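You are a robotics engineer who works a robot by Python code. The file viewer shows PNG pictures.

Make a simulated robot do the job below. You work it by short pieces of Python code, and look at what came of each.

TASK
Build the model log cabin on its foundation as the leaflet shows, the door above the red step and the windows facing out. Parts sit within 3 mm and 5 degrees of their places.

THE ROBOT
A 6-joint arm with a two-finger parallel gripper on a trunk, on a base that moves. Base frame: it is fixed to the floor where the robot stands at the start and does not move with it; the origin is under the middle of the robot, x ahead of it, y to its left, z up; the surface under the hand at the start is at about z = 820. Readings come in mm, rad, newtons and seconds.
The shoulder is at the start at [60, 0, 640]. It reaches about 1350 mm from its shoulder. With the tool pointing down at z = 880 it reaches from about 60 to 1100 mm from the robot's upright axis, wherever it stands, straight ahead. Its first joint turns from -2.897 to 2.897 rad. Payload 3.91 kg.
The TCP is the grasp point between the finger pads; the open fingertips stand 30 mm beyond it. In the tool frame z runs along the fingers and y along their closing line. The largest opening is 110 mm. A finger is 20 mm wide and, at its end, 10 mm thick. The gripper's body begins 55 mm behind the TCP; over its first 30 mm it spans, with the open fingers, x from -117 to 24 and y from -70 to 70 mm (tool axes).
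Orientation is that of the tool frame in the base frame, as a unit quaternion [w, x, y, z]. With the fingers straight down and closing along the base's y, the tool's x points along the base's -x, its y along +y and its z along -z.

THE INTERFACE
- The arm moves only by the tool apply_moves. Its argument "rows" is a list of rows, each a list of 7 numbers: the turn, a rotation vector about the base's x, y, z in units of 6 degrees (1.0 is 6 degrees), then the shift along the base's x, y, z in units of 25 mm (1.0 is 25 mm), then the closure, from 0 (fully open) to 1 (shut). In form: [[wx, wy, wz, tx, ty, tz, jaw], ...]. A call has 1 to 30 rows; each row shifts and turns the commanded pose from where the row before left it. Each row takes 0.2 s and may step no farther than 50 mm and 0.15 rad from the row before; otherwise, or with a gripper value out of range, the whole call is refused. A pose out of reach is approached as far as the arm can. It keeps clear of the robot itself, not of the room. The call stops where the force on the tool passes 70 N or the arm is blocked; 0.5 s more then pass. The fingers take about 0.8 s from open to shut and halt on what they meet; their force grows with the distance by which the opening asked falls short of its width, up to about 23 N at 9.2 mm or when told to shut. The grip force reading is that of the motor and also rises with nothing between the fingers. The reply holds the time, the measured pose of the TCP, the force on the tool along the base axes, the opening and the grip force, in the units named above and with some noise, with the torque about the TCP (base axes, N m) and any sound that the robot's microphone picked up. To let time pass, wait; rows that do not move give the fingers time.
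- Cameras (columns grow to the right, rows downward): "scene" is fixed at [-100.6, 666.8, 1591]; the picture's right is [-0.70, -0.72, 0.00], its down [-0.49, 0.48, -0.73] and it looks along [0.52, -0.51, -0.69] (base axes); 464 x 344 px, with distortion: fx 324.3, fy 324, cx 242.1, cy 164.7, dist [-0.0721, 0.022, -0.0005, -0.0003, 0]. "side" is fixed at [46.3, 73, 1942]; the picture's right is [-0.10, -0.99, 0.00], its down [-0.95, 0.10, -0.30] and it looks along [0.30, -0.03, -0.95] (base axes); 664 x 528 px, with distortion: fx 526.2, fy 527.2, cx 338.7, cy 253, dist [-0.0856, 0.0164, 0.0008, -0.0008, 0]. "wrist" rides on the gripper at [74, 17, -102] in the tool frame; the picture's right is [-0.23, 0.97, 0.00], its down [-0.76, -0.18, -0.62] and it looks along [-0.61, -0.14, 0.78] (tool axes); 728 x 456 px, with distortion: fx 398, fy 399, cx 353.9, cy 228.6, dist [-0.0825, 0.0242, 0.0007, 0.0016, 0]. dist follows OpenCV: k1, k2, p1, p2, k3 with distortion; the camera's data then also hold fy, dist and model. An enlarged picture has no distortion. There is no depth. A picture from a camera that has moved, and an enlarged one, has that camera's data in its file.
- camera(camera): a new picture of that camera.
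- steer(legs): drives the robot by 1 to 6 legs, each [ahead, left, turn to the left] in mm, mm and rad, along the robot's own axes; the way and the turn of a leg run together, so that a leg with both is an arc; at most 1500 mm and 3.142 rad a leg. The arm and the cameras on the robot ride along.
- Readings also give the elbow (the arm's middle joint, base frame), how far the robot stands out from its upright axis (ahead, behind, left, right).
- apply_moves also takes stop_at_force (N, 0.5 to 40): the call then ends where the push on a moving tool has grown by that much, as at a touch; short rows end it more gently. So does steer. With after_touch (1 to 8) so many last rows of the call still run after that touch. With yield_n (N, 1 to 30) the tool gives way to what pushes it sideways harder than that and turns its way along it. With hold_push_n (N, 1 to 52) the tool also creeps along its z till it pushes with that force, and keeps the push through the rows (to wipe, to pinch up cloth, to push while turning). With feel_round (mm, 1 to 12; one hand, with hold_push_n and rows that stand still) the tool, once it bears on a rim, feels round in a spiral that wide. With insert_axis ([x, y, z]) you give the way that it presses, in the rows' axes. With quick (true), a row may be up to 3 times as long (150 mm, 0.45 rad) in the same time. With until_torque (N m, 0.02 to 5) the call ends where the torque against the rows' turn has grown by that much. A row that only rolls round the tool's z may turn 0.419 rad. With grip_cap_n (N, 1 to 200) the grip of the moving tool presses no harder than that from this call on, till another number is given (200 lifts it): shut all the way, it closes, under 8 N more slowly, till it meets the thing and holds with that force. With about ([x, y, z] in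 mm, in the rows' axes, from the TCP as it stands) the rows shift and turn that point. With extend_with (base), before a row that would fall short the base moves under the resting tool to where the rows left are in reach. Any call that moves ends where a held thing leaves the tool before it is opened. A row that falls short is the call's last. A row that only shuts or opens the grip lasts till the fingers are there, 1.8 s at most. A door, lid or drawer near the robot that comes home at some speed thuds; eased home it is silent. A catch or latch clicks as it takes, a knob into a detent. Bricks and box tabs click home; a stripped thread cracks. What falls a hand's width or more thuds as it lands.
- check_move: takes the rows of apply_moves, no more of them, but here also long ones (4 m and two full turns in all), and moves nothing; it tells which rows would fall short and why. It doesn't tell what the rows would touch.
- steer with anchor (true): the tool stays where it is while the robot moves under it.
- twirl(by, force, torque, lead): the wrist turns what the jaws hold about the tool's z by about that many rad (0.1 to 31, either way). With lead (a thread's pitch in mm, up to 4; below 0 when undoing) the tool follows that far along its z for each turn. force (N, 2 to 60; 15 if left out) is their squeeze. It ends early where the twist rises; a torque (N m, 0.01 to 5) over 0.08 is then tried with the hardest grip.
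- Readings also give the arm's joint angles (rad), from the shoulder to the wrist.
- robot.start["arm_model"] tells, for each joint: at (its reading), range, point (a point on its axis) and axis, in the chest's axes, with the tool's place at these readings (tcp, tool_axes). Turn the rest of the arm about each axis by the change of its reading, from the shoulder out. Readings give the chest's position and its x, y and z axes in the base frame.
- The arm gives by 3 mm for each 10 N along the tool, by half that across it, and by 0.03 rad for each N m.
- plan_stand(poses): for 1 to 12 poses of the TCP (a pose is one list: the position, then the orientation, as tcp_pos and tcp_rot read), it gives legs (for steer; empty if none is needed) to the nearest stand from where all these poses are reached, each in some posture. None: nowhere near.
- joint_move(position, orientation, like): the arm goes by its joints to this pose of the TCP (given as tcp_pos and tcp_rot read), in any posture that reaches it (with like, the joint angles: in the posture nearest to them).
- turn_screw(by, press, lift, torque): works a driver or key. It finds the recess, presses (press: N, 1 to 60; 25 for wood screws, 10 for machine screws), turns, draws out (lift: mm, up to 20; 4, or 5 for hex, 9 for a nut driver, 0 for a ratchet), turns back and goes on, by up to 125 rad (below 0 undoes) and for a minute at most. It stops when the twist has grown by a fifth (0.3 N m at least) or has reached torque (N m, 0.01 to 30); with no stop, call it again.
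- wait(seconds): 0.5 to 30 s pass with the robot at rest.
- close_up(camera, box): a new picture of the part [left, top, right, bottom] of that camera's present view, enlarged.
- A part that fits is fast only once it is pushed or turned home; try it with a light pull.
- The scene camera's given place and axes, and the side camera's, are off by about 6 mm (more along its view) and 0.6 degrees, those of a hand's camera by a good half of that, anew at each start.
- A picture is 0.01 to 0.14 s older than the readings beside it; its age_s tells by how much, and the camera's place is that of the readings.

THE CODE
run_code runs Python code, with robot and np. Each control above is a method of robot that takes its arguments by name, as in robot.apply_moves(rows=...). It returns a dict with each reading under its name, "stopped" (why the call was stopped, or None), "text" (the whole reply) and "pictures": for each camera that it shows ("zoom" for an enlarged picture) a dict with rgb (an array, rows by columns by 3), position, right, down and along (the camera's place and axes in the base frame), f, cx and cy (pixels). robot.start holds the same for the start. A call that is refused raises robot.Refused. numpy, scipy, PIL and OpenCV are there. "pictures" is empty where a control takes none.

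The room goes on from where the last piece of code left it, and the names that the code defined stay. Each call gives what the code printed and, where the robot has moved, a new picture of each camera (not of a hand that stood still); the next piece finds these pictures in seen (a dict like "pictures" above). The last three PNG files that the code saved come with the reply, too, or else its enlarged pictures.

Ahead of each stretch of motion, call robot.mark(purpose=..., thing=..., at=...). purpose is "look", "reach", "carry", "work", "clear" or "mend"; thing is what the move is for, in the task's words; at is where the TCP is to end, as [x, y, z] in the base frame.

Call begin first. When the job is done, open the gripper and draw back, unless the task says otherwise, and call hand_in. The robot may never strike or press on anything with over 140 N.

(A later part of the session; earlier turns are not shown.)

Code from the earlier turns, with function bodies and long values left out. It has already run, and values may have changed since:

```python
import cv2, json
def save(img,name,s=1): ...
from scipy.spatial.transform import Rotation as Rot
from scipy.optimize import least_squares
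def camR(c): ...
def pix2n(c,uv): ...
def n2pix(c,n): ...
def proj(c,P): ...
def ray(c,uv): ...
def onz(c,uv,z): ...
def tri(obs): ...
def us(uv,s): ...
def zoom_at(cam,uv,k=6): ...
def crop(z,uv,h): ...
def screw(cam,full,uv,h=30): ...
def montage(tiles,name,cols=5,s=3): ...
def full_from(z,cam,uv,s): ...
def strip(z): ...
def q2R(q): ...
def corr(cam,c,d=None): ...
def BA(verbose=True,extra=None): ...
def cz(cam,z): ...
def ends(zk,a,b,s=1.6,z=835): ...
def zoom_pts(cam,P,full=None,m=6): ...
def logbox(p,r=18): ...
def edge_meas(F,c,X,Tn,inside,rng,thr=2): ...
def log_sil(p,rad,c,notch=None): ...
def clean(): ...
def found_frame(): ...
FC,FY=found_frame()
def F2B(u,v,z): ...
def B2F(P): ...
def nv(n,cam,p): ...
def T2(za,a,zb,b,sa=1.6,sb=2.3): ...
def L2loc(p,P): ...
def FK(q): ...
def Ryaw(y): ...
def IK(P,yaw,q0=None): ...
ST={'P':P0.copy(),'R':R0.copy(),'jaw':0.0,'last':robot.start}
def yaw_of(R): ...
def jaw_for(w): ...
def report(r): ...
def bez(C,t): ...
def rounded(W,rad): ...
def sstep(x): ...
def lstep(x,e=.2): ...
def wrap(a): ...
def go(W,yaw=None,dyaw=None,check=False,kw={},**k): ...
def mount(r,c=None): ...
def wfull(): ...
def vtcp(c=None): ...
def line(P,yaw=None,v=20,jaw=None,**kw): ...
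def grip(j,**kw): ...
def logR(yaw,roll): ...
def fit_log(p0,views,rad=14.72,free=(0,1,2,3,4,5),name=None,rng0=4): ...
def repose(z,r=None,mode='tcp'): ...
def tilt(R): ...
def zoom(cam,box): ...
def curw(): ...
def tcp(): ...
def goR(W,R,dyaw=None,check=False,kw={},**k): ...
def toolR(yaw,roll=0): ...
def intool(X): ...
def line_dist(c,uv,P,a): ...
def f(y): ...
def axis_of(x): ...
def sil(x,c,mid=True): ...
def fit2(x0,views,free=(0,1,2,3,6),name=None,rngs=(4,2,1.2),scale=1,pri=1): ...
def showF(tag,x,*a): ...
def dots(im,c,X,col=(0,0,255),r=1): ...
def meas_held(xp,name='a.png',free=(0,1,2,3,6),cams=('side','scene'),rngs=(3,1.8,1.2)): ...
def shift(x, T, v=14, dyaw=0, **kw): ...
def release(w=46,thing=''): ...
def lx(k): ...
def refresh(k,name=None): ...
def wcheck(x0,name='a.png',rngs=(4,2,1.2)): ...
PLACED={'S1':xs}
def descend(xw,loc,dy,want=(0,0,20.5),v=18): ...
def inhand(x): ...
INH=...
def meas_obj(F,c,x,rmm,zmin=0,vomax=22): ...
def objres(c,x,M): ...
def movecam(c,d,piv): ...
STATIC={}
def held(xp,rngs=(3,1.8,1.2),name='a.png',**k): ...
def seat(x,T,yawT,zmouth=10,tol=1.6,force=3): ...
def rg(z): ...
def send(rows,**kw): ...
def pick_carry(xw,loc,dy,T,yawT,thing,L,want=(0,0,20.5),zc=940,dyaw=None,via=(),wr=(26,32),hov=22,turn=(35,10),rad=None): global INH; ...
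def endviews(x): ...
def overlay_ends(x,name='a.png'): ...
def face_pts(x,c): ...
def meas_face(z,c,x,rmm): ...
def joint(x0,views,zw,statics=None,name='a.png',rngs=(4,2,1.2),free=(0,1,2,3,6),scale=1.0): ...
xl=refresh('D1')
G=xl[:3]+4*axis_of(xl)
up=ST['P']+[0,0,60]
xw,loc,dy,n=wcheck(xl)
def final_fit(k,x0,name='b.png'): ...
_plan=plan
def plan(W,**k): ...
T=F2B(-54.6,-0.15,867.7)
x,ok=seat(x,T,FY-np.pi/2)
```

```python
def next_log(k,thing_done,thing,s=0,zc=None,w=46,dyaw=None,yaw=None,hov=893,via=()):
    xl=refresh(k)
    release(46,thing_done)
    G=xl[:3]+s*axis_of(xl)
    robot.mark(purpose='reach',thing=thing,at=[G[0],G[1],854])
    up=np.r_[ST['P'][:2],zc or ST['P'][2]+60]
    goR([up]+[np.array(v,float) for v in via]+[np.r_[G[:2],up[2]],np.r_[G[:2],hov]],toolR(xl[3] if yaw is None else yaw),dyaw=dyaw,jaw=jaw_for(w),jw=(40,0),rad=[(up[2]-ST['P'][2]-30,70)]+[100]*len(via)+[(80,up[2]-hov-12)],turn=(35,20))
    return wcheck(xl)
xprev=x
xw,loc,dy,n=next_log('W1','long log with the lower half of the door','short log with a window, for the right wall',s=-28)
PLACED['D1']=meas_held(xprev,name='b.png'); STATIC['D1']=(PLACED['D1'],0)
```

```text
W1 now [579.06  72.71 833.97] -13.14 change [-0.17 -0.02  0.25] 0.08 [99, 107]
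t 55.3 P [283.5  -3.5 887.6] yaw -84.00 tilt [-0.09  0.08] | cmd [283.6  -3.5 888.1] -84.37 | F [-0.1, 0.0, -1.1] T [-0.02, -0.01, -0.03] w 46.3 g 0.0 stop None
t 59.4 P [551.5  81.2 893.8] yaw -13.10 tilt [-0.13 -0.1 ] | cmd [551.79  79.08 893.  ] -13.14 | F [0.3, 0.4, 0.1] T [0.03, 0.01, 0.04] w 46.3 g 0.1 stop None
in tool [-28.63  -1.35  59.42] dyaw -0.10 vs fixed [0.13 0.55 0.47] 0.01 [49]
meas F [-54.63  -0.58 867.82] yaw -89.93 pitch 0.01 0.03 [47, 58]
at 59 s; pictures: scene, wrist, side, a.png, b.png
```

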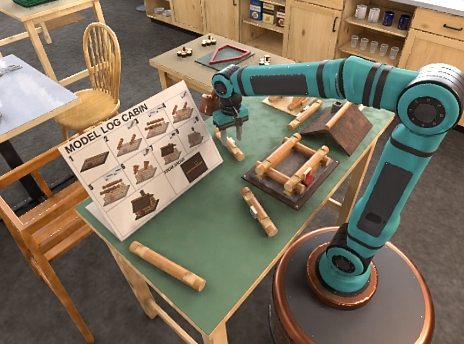

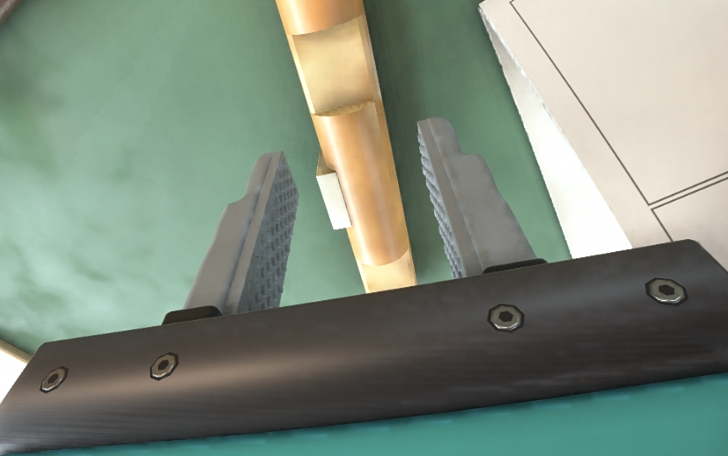

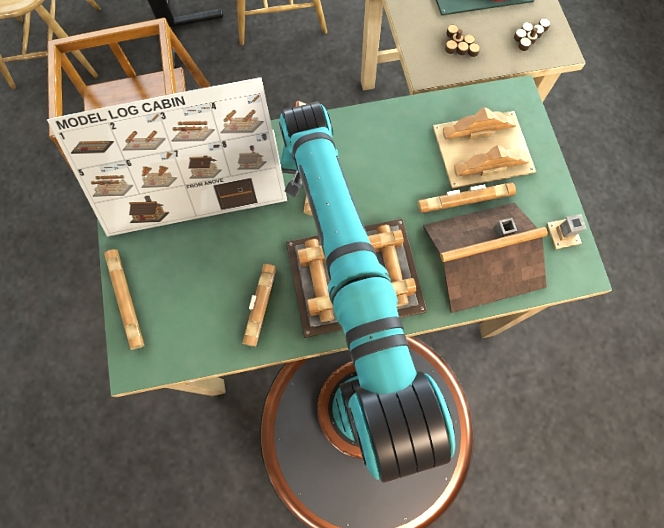

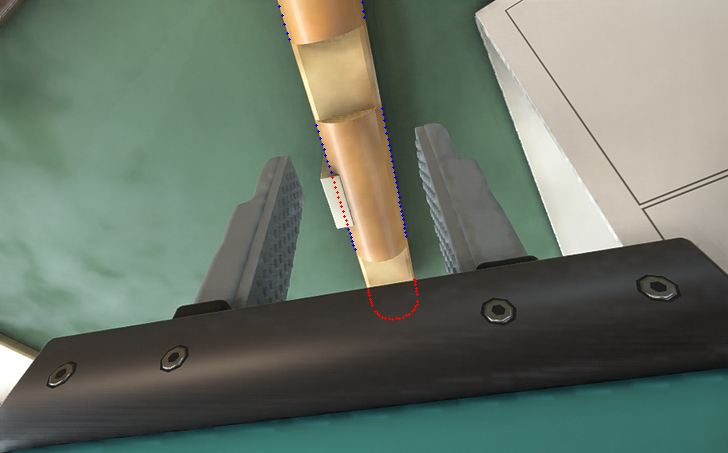

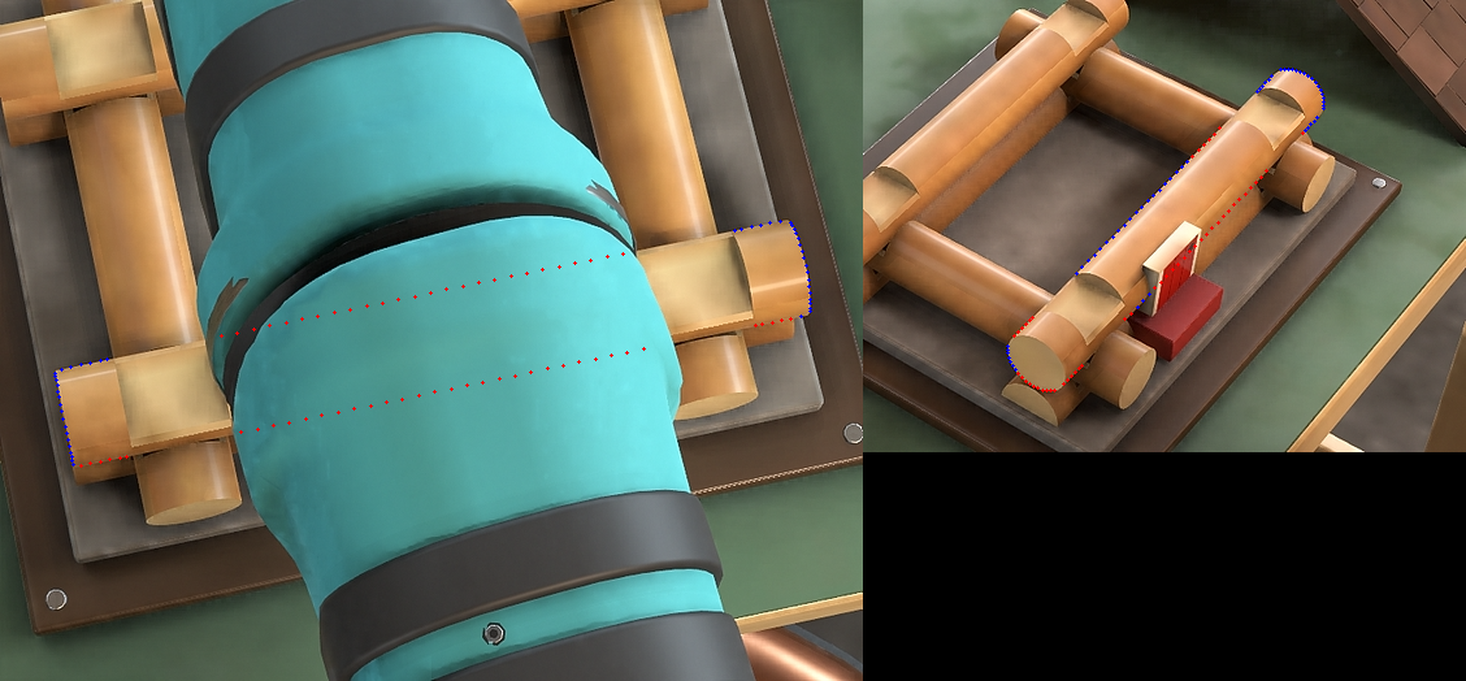

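```python
T=F2B(0.3,-80.3,882.7)
x=pick_carry(xw,loc,dy,T,FY,'short log with a window, for the right wall',176,want=(-27.8,0,21),zc=955,turn=(110,10),rad=[(55,80),(70,22)])
```

```text
t 60.6 P [551.3  80.4 855.4] yaw -13.10 tilt [-0.13 -0.1 ] | cmd [552.29  77.58 854.58] -13.24 | F [-0.8, -0.5, -0.6] T [-0.02, -0.06, 0.01] w 46.3 g 0.0 stop None
in tool [-28.73   0.27  22.42] dyaw -0.08 vs fixed [ 0.2   0.84 -1.4 ] 0.03 [41]
t 61.4 P [551.7  80.7 855.1] yaw -13.21 tilt [-0.24 -0.09] | cmd [552.29  77.58 854.58] -13.24 | F [-0.4, -0.2, -0.5] T [0.0, -0.06, -0.05] w 28.2 g 23.6 stop None
t 64.5 P [319.  -73.2 929. ] yaw 5.84 tilt [-0.23 -0.01] | cmd [318.25 -75.9  927.12] 5.81 | F [-0.2, -0.1, 0.1] T [0.0, 0.03, -0.02] w 28.2 g 22.8 stop None
joint F [  0.97 -79.06 907.13] yaw 0.41 pitch -0.20 res 0.10 [0, 77, 25, 0, 0] {'sill_f': 4, 'sill_b': 1, 'S1': 24, 'S2': 18, 'L1': 10, 'D1': 44} camd [ 0.05 -0.38  0.29] [ 0.03 -0.05 -0.06]
at 65 s; pictures: scene, wrist, side, a.png, b.png
```

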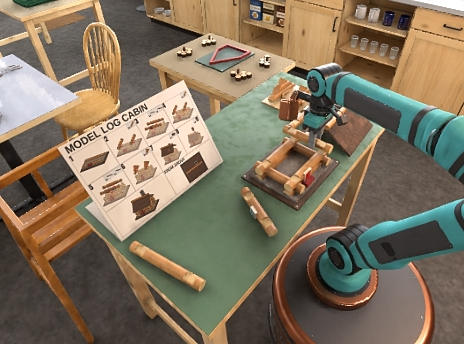

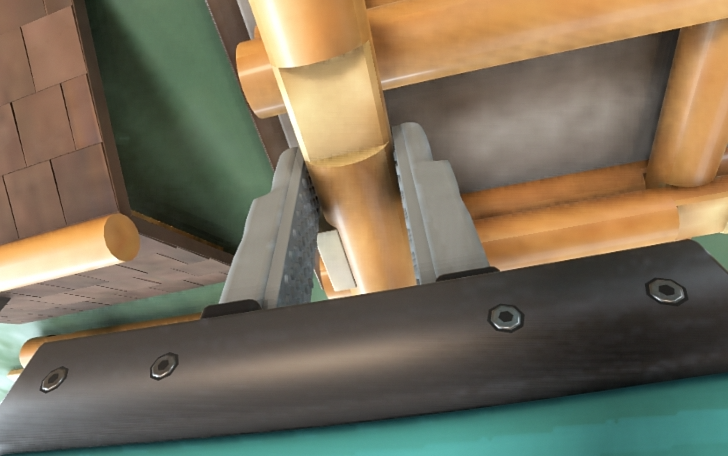

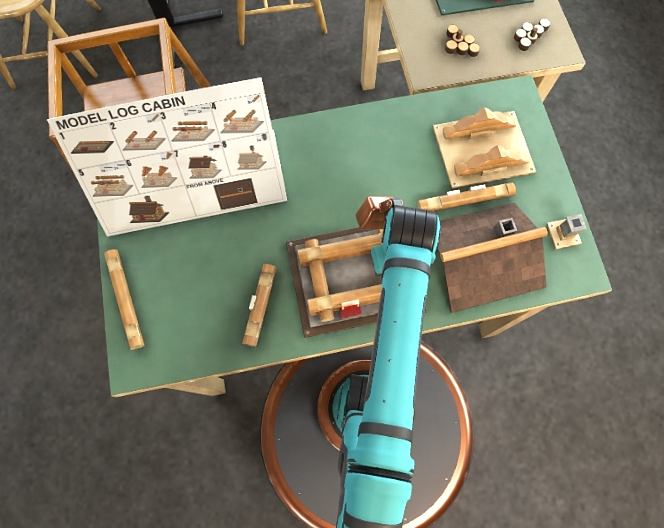

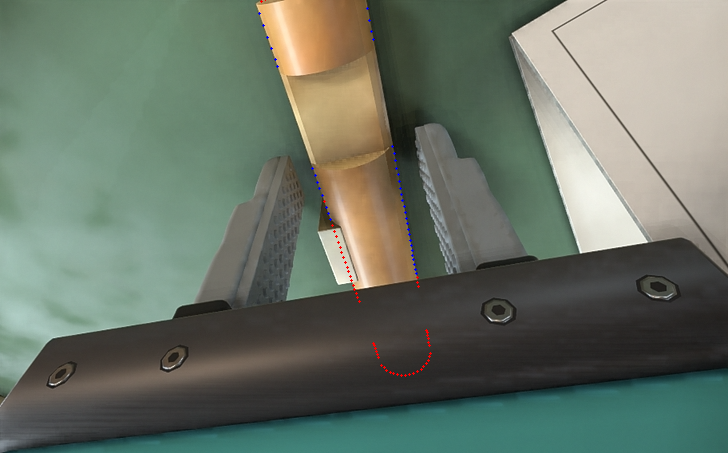

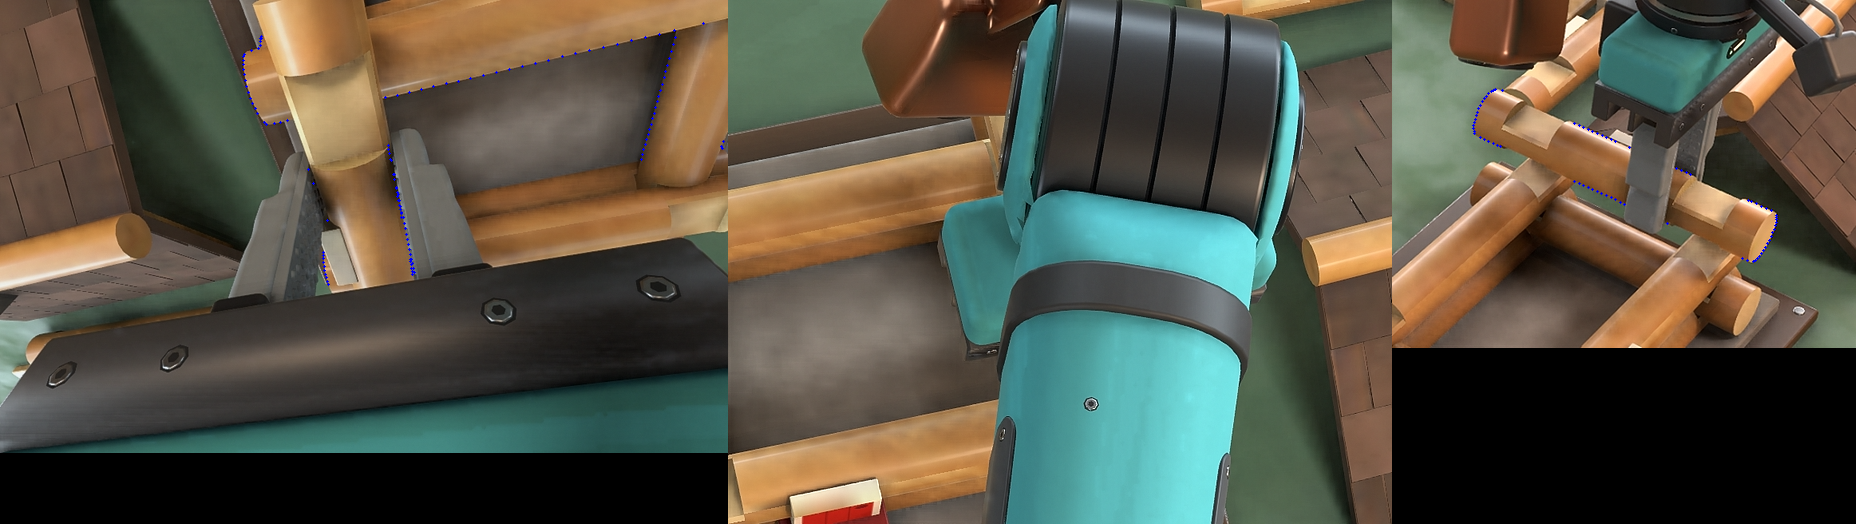

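```python
import inspect
def joint(x0,views,zw,statics=None,name='a.png',rngs=(4,2,1.2),free=(0,1,2,3,6),scale=1.0,hold=True):
    x=np.array(x0,float); xi=x.copy(); free=list(free); nf=len(free); d=np.zeros(6); piv,Rt=tcp()
    statics=STATIC if statics is None else statics
    Fs=[rg(z) for cam,z in views]; cs=[cz(cam,z) for cam,z in views]; Fw=rg(zw); cw0=cz('wrist',zw)
    for rmm in rngs:
        cw=movecam(cw0,d,piv)
        M=[meas_obj(F,c,x,rmm) for F,c in zip(Fs,cs)]; Mw=meas_obj(Fw,cw,x,min(rmm,1.5)); Mf=[meas_face(z,c,x,rmm) for (cam,z),c in zip(views,cs)]
        Ms={k:meas_obj(Fw,cw,s[0],rmm,s[1]) for k,s in statics.items()}; Ms={k:v for k,v in Ms.items() if v is not None}
        def res(y):
            xx=x.copy(); xx[free]=y[:nf]; c2=movecam(cw0,y[nf:],piv)
            r=[objres(c,xx,m) for c,m in zip(cs,M) if m is not None]
            for c,m in zip(cs,Mf):
                if m is not None: r.append((np.sum((proj(c,face_pts(xx,c)[0])-m[0])*m[1],1)/m[3])[m[2]])
            if Mw is not None: r.append(objres(c2,xx,Mw)*.5)
            r+=[objres(c2,statics[k][0],m) for k,m in Ms.items()]
            r=np.concatenate(r); r=np.sign(r)*.25*np.sqrt(np.log1p((r/.25)**2)); h=[]
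            if hold:
                R2=Rot.from_rotvec(y[nf+3:]).as_matrix()@Rt; l=R2.T@(xx[:3]-piv-y[nf:nf+3]); a=R2.T@axis_of(xx)
                h=[(l[1]-INH[1])*3,a[1]*250,(l[2]-INH[2])*.3,(l[0]-INH[0])*.15]
            return np.r_[r,h,(xx-xi)*np.array([.05,.05,.05,15,.03,.03,40]),y[nf:]*np.array([.15,.15,.15,90,90,90])]
        s=least_squares(res,np.r_[x[free],d],x_scale=np.r_[np.array([1,1,1,.01,1,1,.01])[free],1,1,1,.01,.01,.01]); x[free]=s.x[:nf]; d=s.x[nf:]
    cw=movecam(cw0,d,piv); ims=[]
    def draw(im,c,X,m):
        if m is None: return
        for q,o in zip(proj(c,X),m[2]):
            if np.all(np.abs(q)<4000) and o: cv2.circle(im,(int(round(q[0])),int(round(q[1]))),1,(0,0,255),-1)
    im=zw['rgb'].copy(); draw(im,cw,sil(x,cw)[0],Mw)
    for k,m in Ms.items(): draw(im,cw,sil(statics[k][0],cw)[0],m)
    ims.append(im)
    for (cam,z),c,m,mf in zip(views,cs,M,Mf): im=z['rgb'].copy(); draw(im,c,sil(x,c)[0],m); draw(im,c,face_pts(x,c)[0],mf); ims.append(im)
    if name:
        h=max(i.shape[0] for i in ims); save(np.hstack([np.pad(i,((0,h-i.shape[0]),(0,0),(0,0))) for i in ims]),name,scale)
    showF('joint',x,'res %.2f'%np.median(np.abs(s.fun)),[int(m[2].sum()) if m else 0 for m in M+[Mw]+Mf],{k:int(m[2].sum()) for k,m in Ms.items()},'camd',d[:3],np.degrees(d[3:]))
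    globals()['CAMD']=d; return x
x[3]=FY; x=held(x)
if np.linalg.norm((x[:3]-T)[:2])<4:
    x,ok=seat(x,T,FY); print(ok)
```

```text
joint F [  0.78 -78.24 907.77] yaw 0.03 pitch -0.49 res 0.10 [0, 77, 27, 0, 0] {'sill_f': 4, 'sill_b': 1, 'S1': 24, 'S2': 19, 'L1': 10, 'D1': 43} camd [ 0.06 -0.37  0.31] [ 0.02 -0.05 -0.05]
t 65.6 P [318.  -76.1 914. ] yaw 5.84 tilt [-0.11 -0.01] | cmd [317.99 -77.99 912.05] 5.77 | F [-0.1, -0.3, -0.4] T [-0.01, 0.02, -0.01] w 28.2 g 23.1 stop None
joint F [ -1.05 -81.01 892.34] yaw 0.02 pitch -0.52 res 0.09 [0, 78, 30, 0, 0] {'sill_f': 4, 'sill_b': 0, 'S1': 22, 'S2': 9, 'L1': 6, 'D1': 43} camd [-0.47 -0.42 -0.12] [-0.04  0.01 -0.03]
t 67.2 P [318.9 -76.3 902.7] yaw 5.84 tilt [-0.23 -0.01] | cmd [318.9 -76.3 902.7] 5.84 | F [-0.5, -1.2, 0.0] T [0.0, 0.02, 0.01] w 28.2 g 22.8 stop stopped in row 5: the force on the tool changed by as much as was asked; the commanded pose now lies on the row's line, as far along as the tool got
joint F [  0.6  -81.08 883.1 ] yaw 0.06 pitch -0.34 res 0.09 [0, 75, 31, 0, 0] {'sill_f': 5, 'sill_b': 0, 'S1': 21, 'S2': 16, 'L1': 6, 'D1': 45} camd [ 0.56 -0.12  1.66] [ 0.07  0.13 -0.01]
True
at 67 s; pictures: scene, wrist, side, a.png
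```

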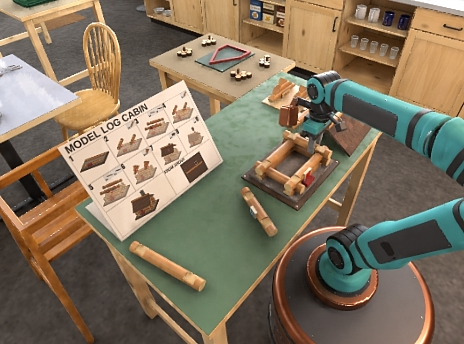

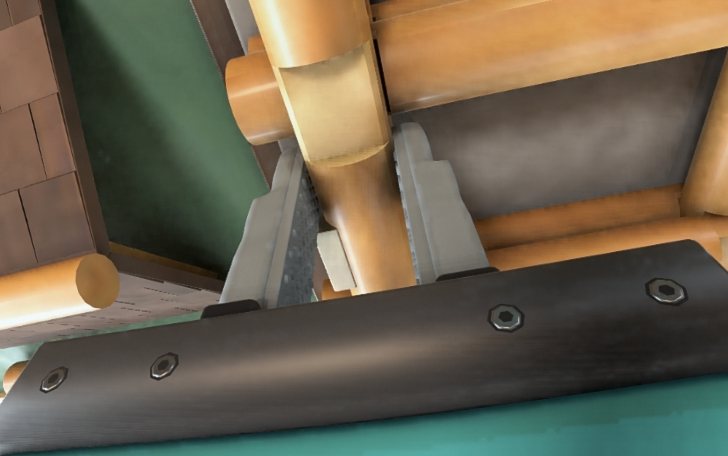

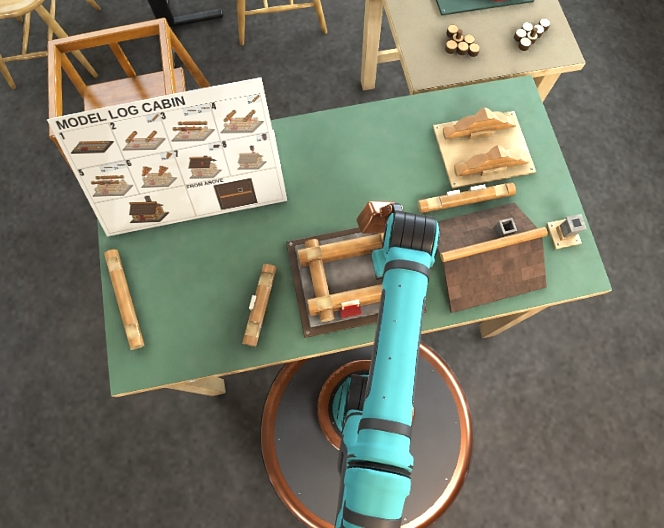

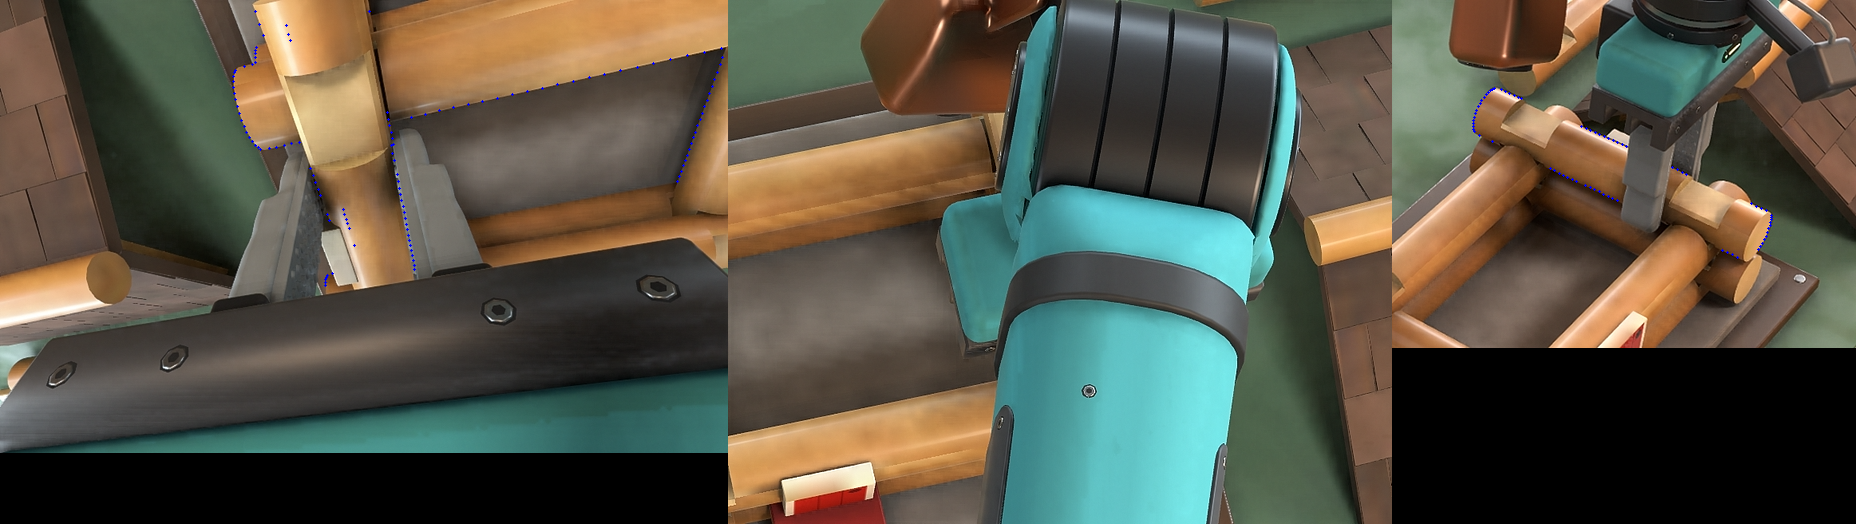

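```python
xprev=x
xw,loc,dy,n=next_log('W2','short log with a window, for the right wall','short log with a window, for the left wall',s=28)
PLACED['W1']=meas_held(xprev,name='b.png'); STATIC['W1']=(PLACED['W1'],0)
```

```text
W2 now [294.34 218.61 833.95] -18.28 change [-0.02  0.    0.02] 0.03 [99, 110]
t 67.9 P [318.7 -76.6 902.4] yaw 5.84 tilt [-0.23 -0.01] | cmd [318.9 -76.3 902.7] 5.76 | F [0.3, 0.5, 0.4] T [-0.01, -0.03, 0.01] w 46.3 g 0.1 stop None
t 70.9 P [320.9 208.5 890.7] yaw -18.06 tilt [ 0.11 -0.02] | cmd [320.93 209.83 893.  ] -18.28 | F [-0.3, -0.3, -0.1] T [-0.02, 0.0, 0.04] w 46.3 g 0.1 stop None
in tool [29.75  0.91 57.4 ] dyaw -0.28 vs fixed [-1.43  0.09 -0.64] 0.01 [58]
meas F [  0.54 -81.12 882.8 ] yaw 0.22 pitch -0.42 0.05 [41, 38]
at 71 s; pictures: scene, wrist, side, a.png, b.png
```

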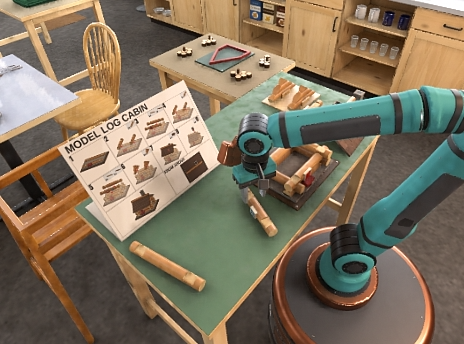

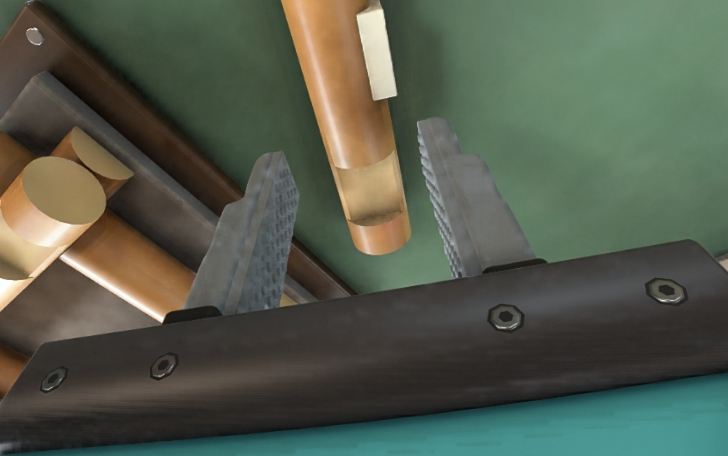

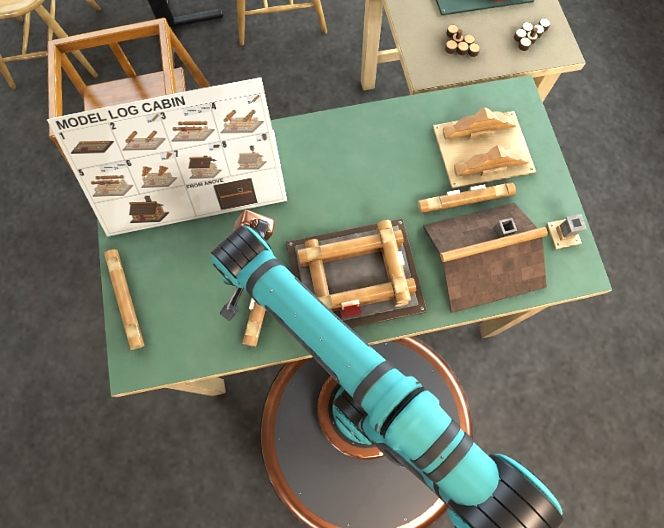

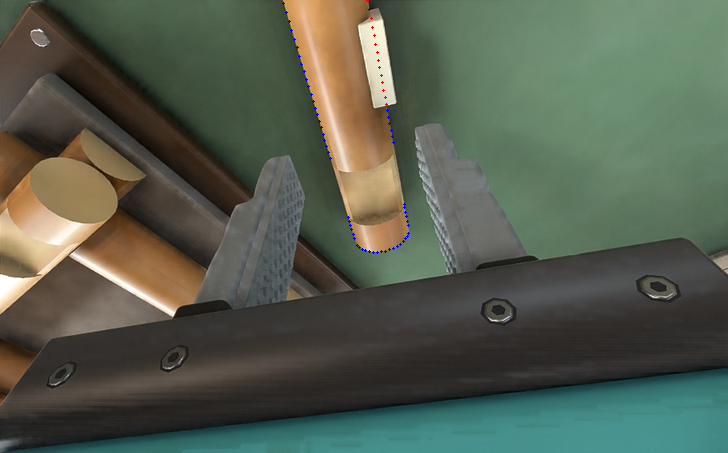

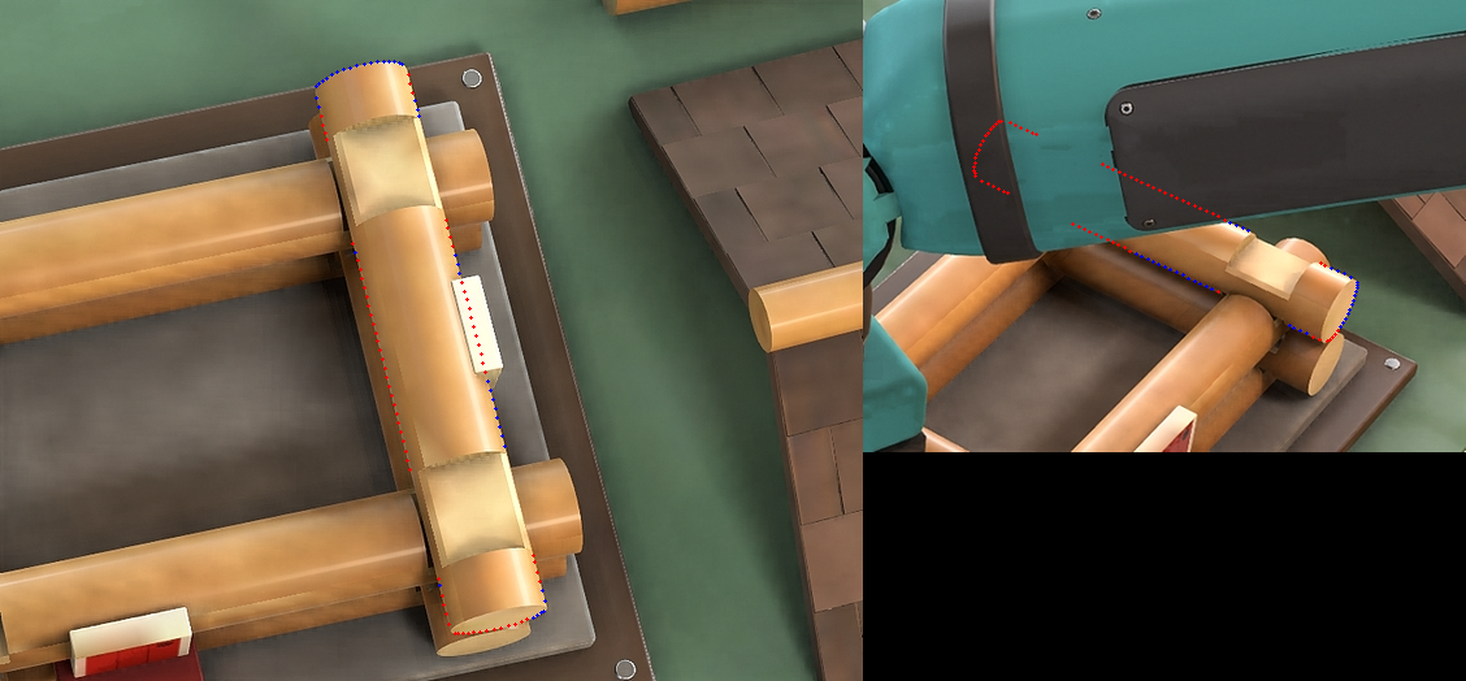

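```python
T=F2B(0.35,79.45,882.5)
x=pick_carry(xw,loc,dy,T,FY,'short log with a window, for the left wall',176,want=(27.8,0,21),zc=952,turn=(50,10),rad=[(40,50),(50,18)])
if x is not None and np.linalg.norm((x[:3]-T)[:2])<5:
    x,ok=seat(x,T,FY); print(ok)
```

```text
t 72.0 P [318.8 209.9 856. ] yaw -18.64 tilt [ 0.08 -0.24] | cmd [319.37 211.3  856.6 ] -18.57 | F [0.2, -0.9, 0.6] T [0.0, 0.02, -0.03] w 46.3 g 0.1 stop None
in tool [27.42  0.02 23.3 ] dyaw 0.20 vs fixed [ 0.    0.01 -0.72] 0.03 [42]
t 73.1 P [318.8 209.7 856.1] yaw -18.64 tilt [-0.02 -0.11] | cmd [319.37 211.3  856.6 ] -18.57 | F [0.0, -0.1, 0.4] T [-0.02, -0.02, -0.02] w 28.4 g 23.5 stop None
t 75.1 P [356.8  87.  928.6] yaw 5.96 tilt [-0.23 -0.01] | cmd [358.01  88.71 927.8 ] 5.81 | F [0.5, -0.1, -1.1] T [-0.01, -0.05, -0.03] w 28.4 g 23.2 stop None
joint F [  0.84  77.57 905.62] yaw 0.30 pitch 0.14 res 0.09 [0, 53, 29, 0, 0] {'sill_f': 0, 'sill_b': 8, 'S1': 6, 'S2': 37, 'L1': 34, 'D1': 10, 'W1': 38} camd [ 1.23  0.09 -0.21] [-0.03 -0.05  0.17]
t 76.0 P [357.2  89.2 913.1] yaw 5.73 tilt [-0.22 -0.13] | cmd [357.33  90.54 914.68] 5.51 | F [-0.1, 0.5, -0.3] T [0.0, -0.05, 0.01] w 28.4 g 22.5 stop None
joint F [ -0.06  80.11 892.95] yaw 0.20 pitch 0.01 res 0.08 [3, 50, 34, 0, 0] {'sill_f': 0, 'sill_b': 7, 'S1': 11, 'S2': 31, 'L1': 22, 'D1': 10, 'W1': 25} camd [-0.03  0.29  2.34] [-0.06  0.08  0.3 ]
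t 77.6 P [357.3  88.9 904.5] yaw 5.39 tilt [-0.23 -0.01] | cmd [357.3  88.9 904.5] 5.39 | F [0.0, -1.3, 0.1] T [-0.04, 0.0, 0.06] w 28.4 g 22.5 stop stopped in row 5: the force on the tool changed by as much as was asked; the commanded pose now lies on the row's line, as far along as the tool got
joint F [  0.45  80.01 882.79] yaw -0.30 pitch -0.08 res 0.09 [4, 56, 37, 0, 0] {'sill_f': 0, 'sill_b': 7, 'S1': 13, 'S2': 28, 'L1': 19, 'D1': 10, 'W1': 17} camd [0.54 0.37 0.73] [-0.09  0.06  0.14]
True
at 78 s; pictures: scene, wrist, side, b.png, a.png
```

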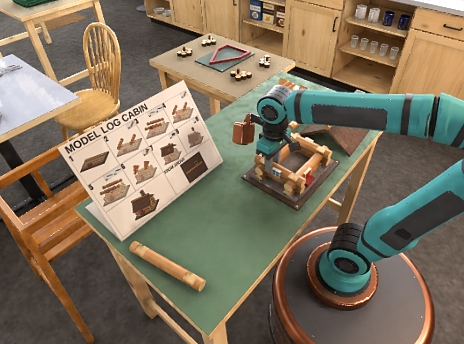

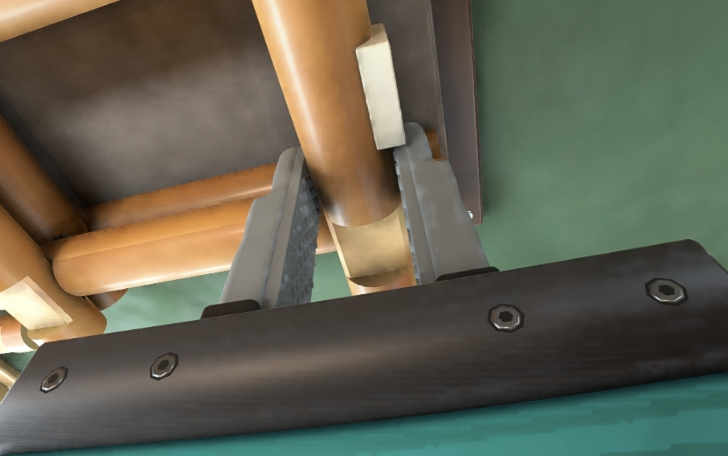

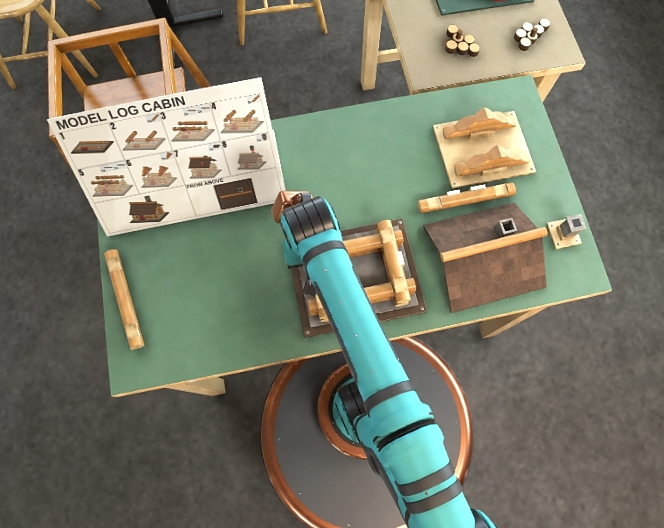

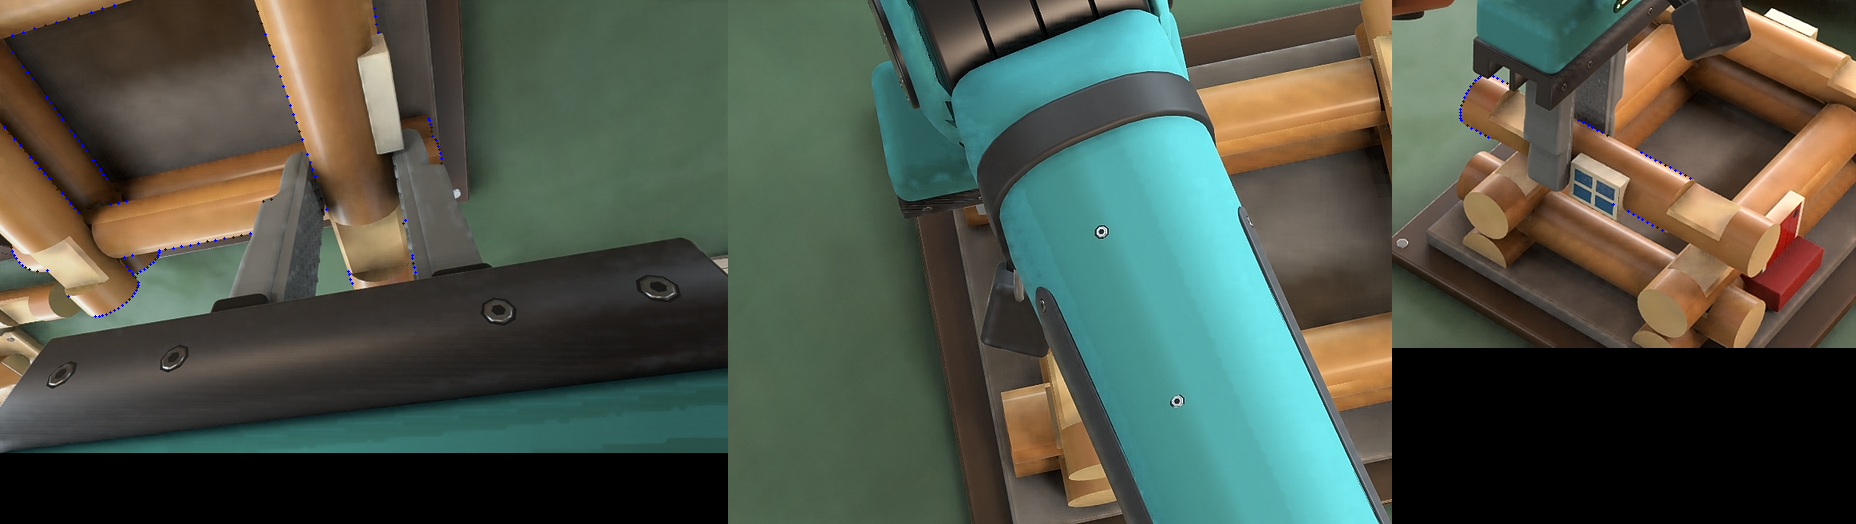

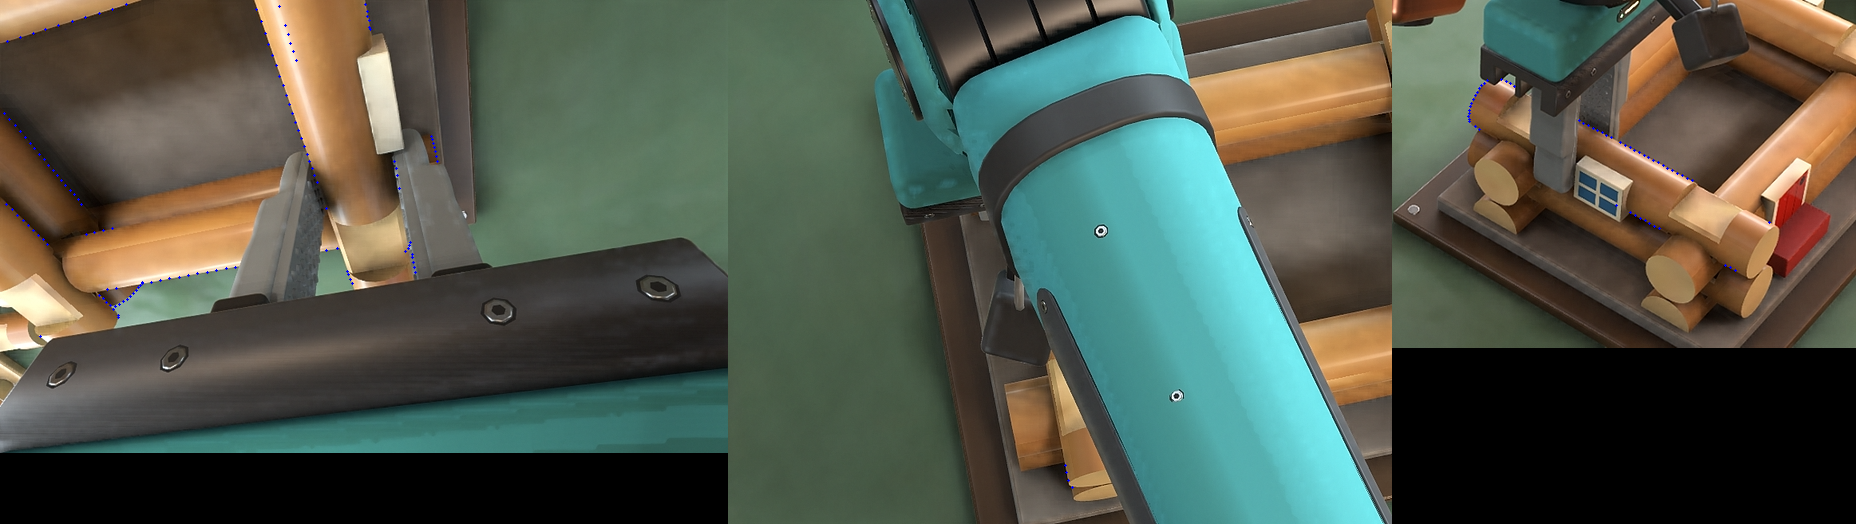

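```python
xprev=x
xw,loc,dy,n=next_log('L2','short log with a window, for the left wall','second plain long log',s=0,w=50)
def placed(k,x0,name='b.png'):
    v=[(cam,zoom_pts(cam,logbox(x0))) for cam in('side','scene')]
    x=joint(x0,v,wfull(),statics={},rngs=(2.5,1.6,1.2),name=name,hold=False); PLACED[k]=x; STATIC[k]=(x,0); return x
placed('W2',xprev); placed('W1',PLACED['W1'],name='c.png')
```

```text
L2 now [338.51 514.69 833.41] 15.81 change [-0.01  0.01  0.01] 0.02 [110, 110]
t 78.3 P [357.1  88.8 904.9] yaw 5.39 tilt [-0.23  0.1 ] | cmd [357.3  88.9 904.5] 5.37 | F [0.5, 0.5, -0.3] T [-0.01, -0.02, -0.02] w 46.2 g 0.1 stop None
t 81.9 P [337.  515.3 893.7] yaw 15.87 tilt [-0.31 -0.27] | cmd [338.51 514.69 893.  ] 15.81 | F [-0.7, -0.3, -0.2] T [0.02, 0.0, 0.02] w 50.4 g 0.1 stop None
in tool [-1.1   0.41 60.12] dyaw -0.13 vs fixed [-0.27  0.99  0.17] 0.01 [47]
joint F [  0.72  79.76 882.7 ] yaw -0.39 pitch -0.07 res 0.03 [69, 30, 0, 0, 0] {} camd [0. 0. 0.] [0. 0. 0.]
joint F [  0.53 -80.91 882.77] yaw 0.05 pitch -0.43 res 0.05 [42, 38, 0, 0, 0] {} camd [0. 0. 0.] [0. 0. 0.]
at 82 s; pictures: scene, wrist, side, a.png, b.png, c.png
```

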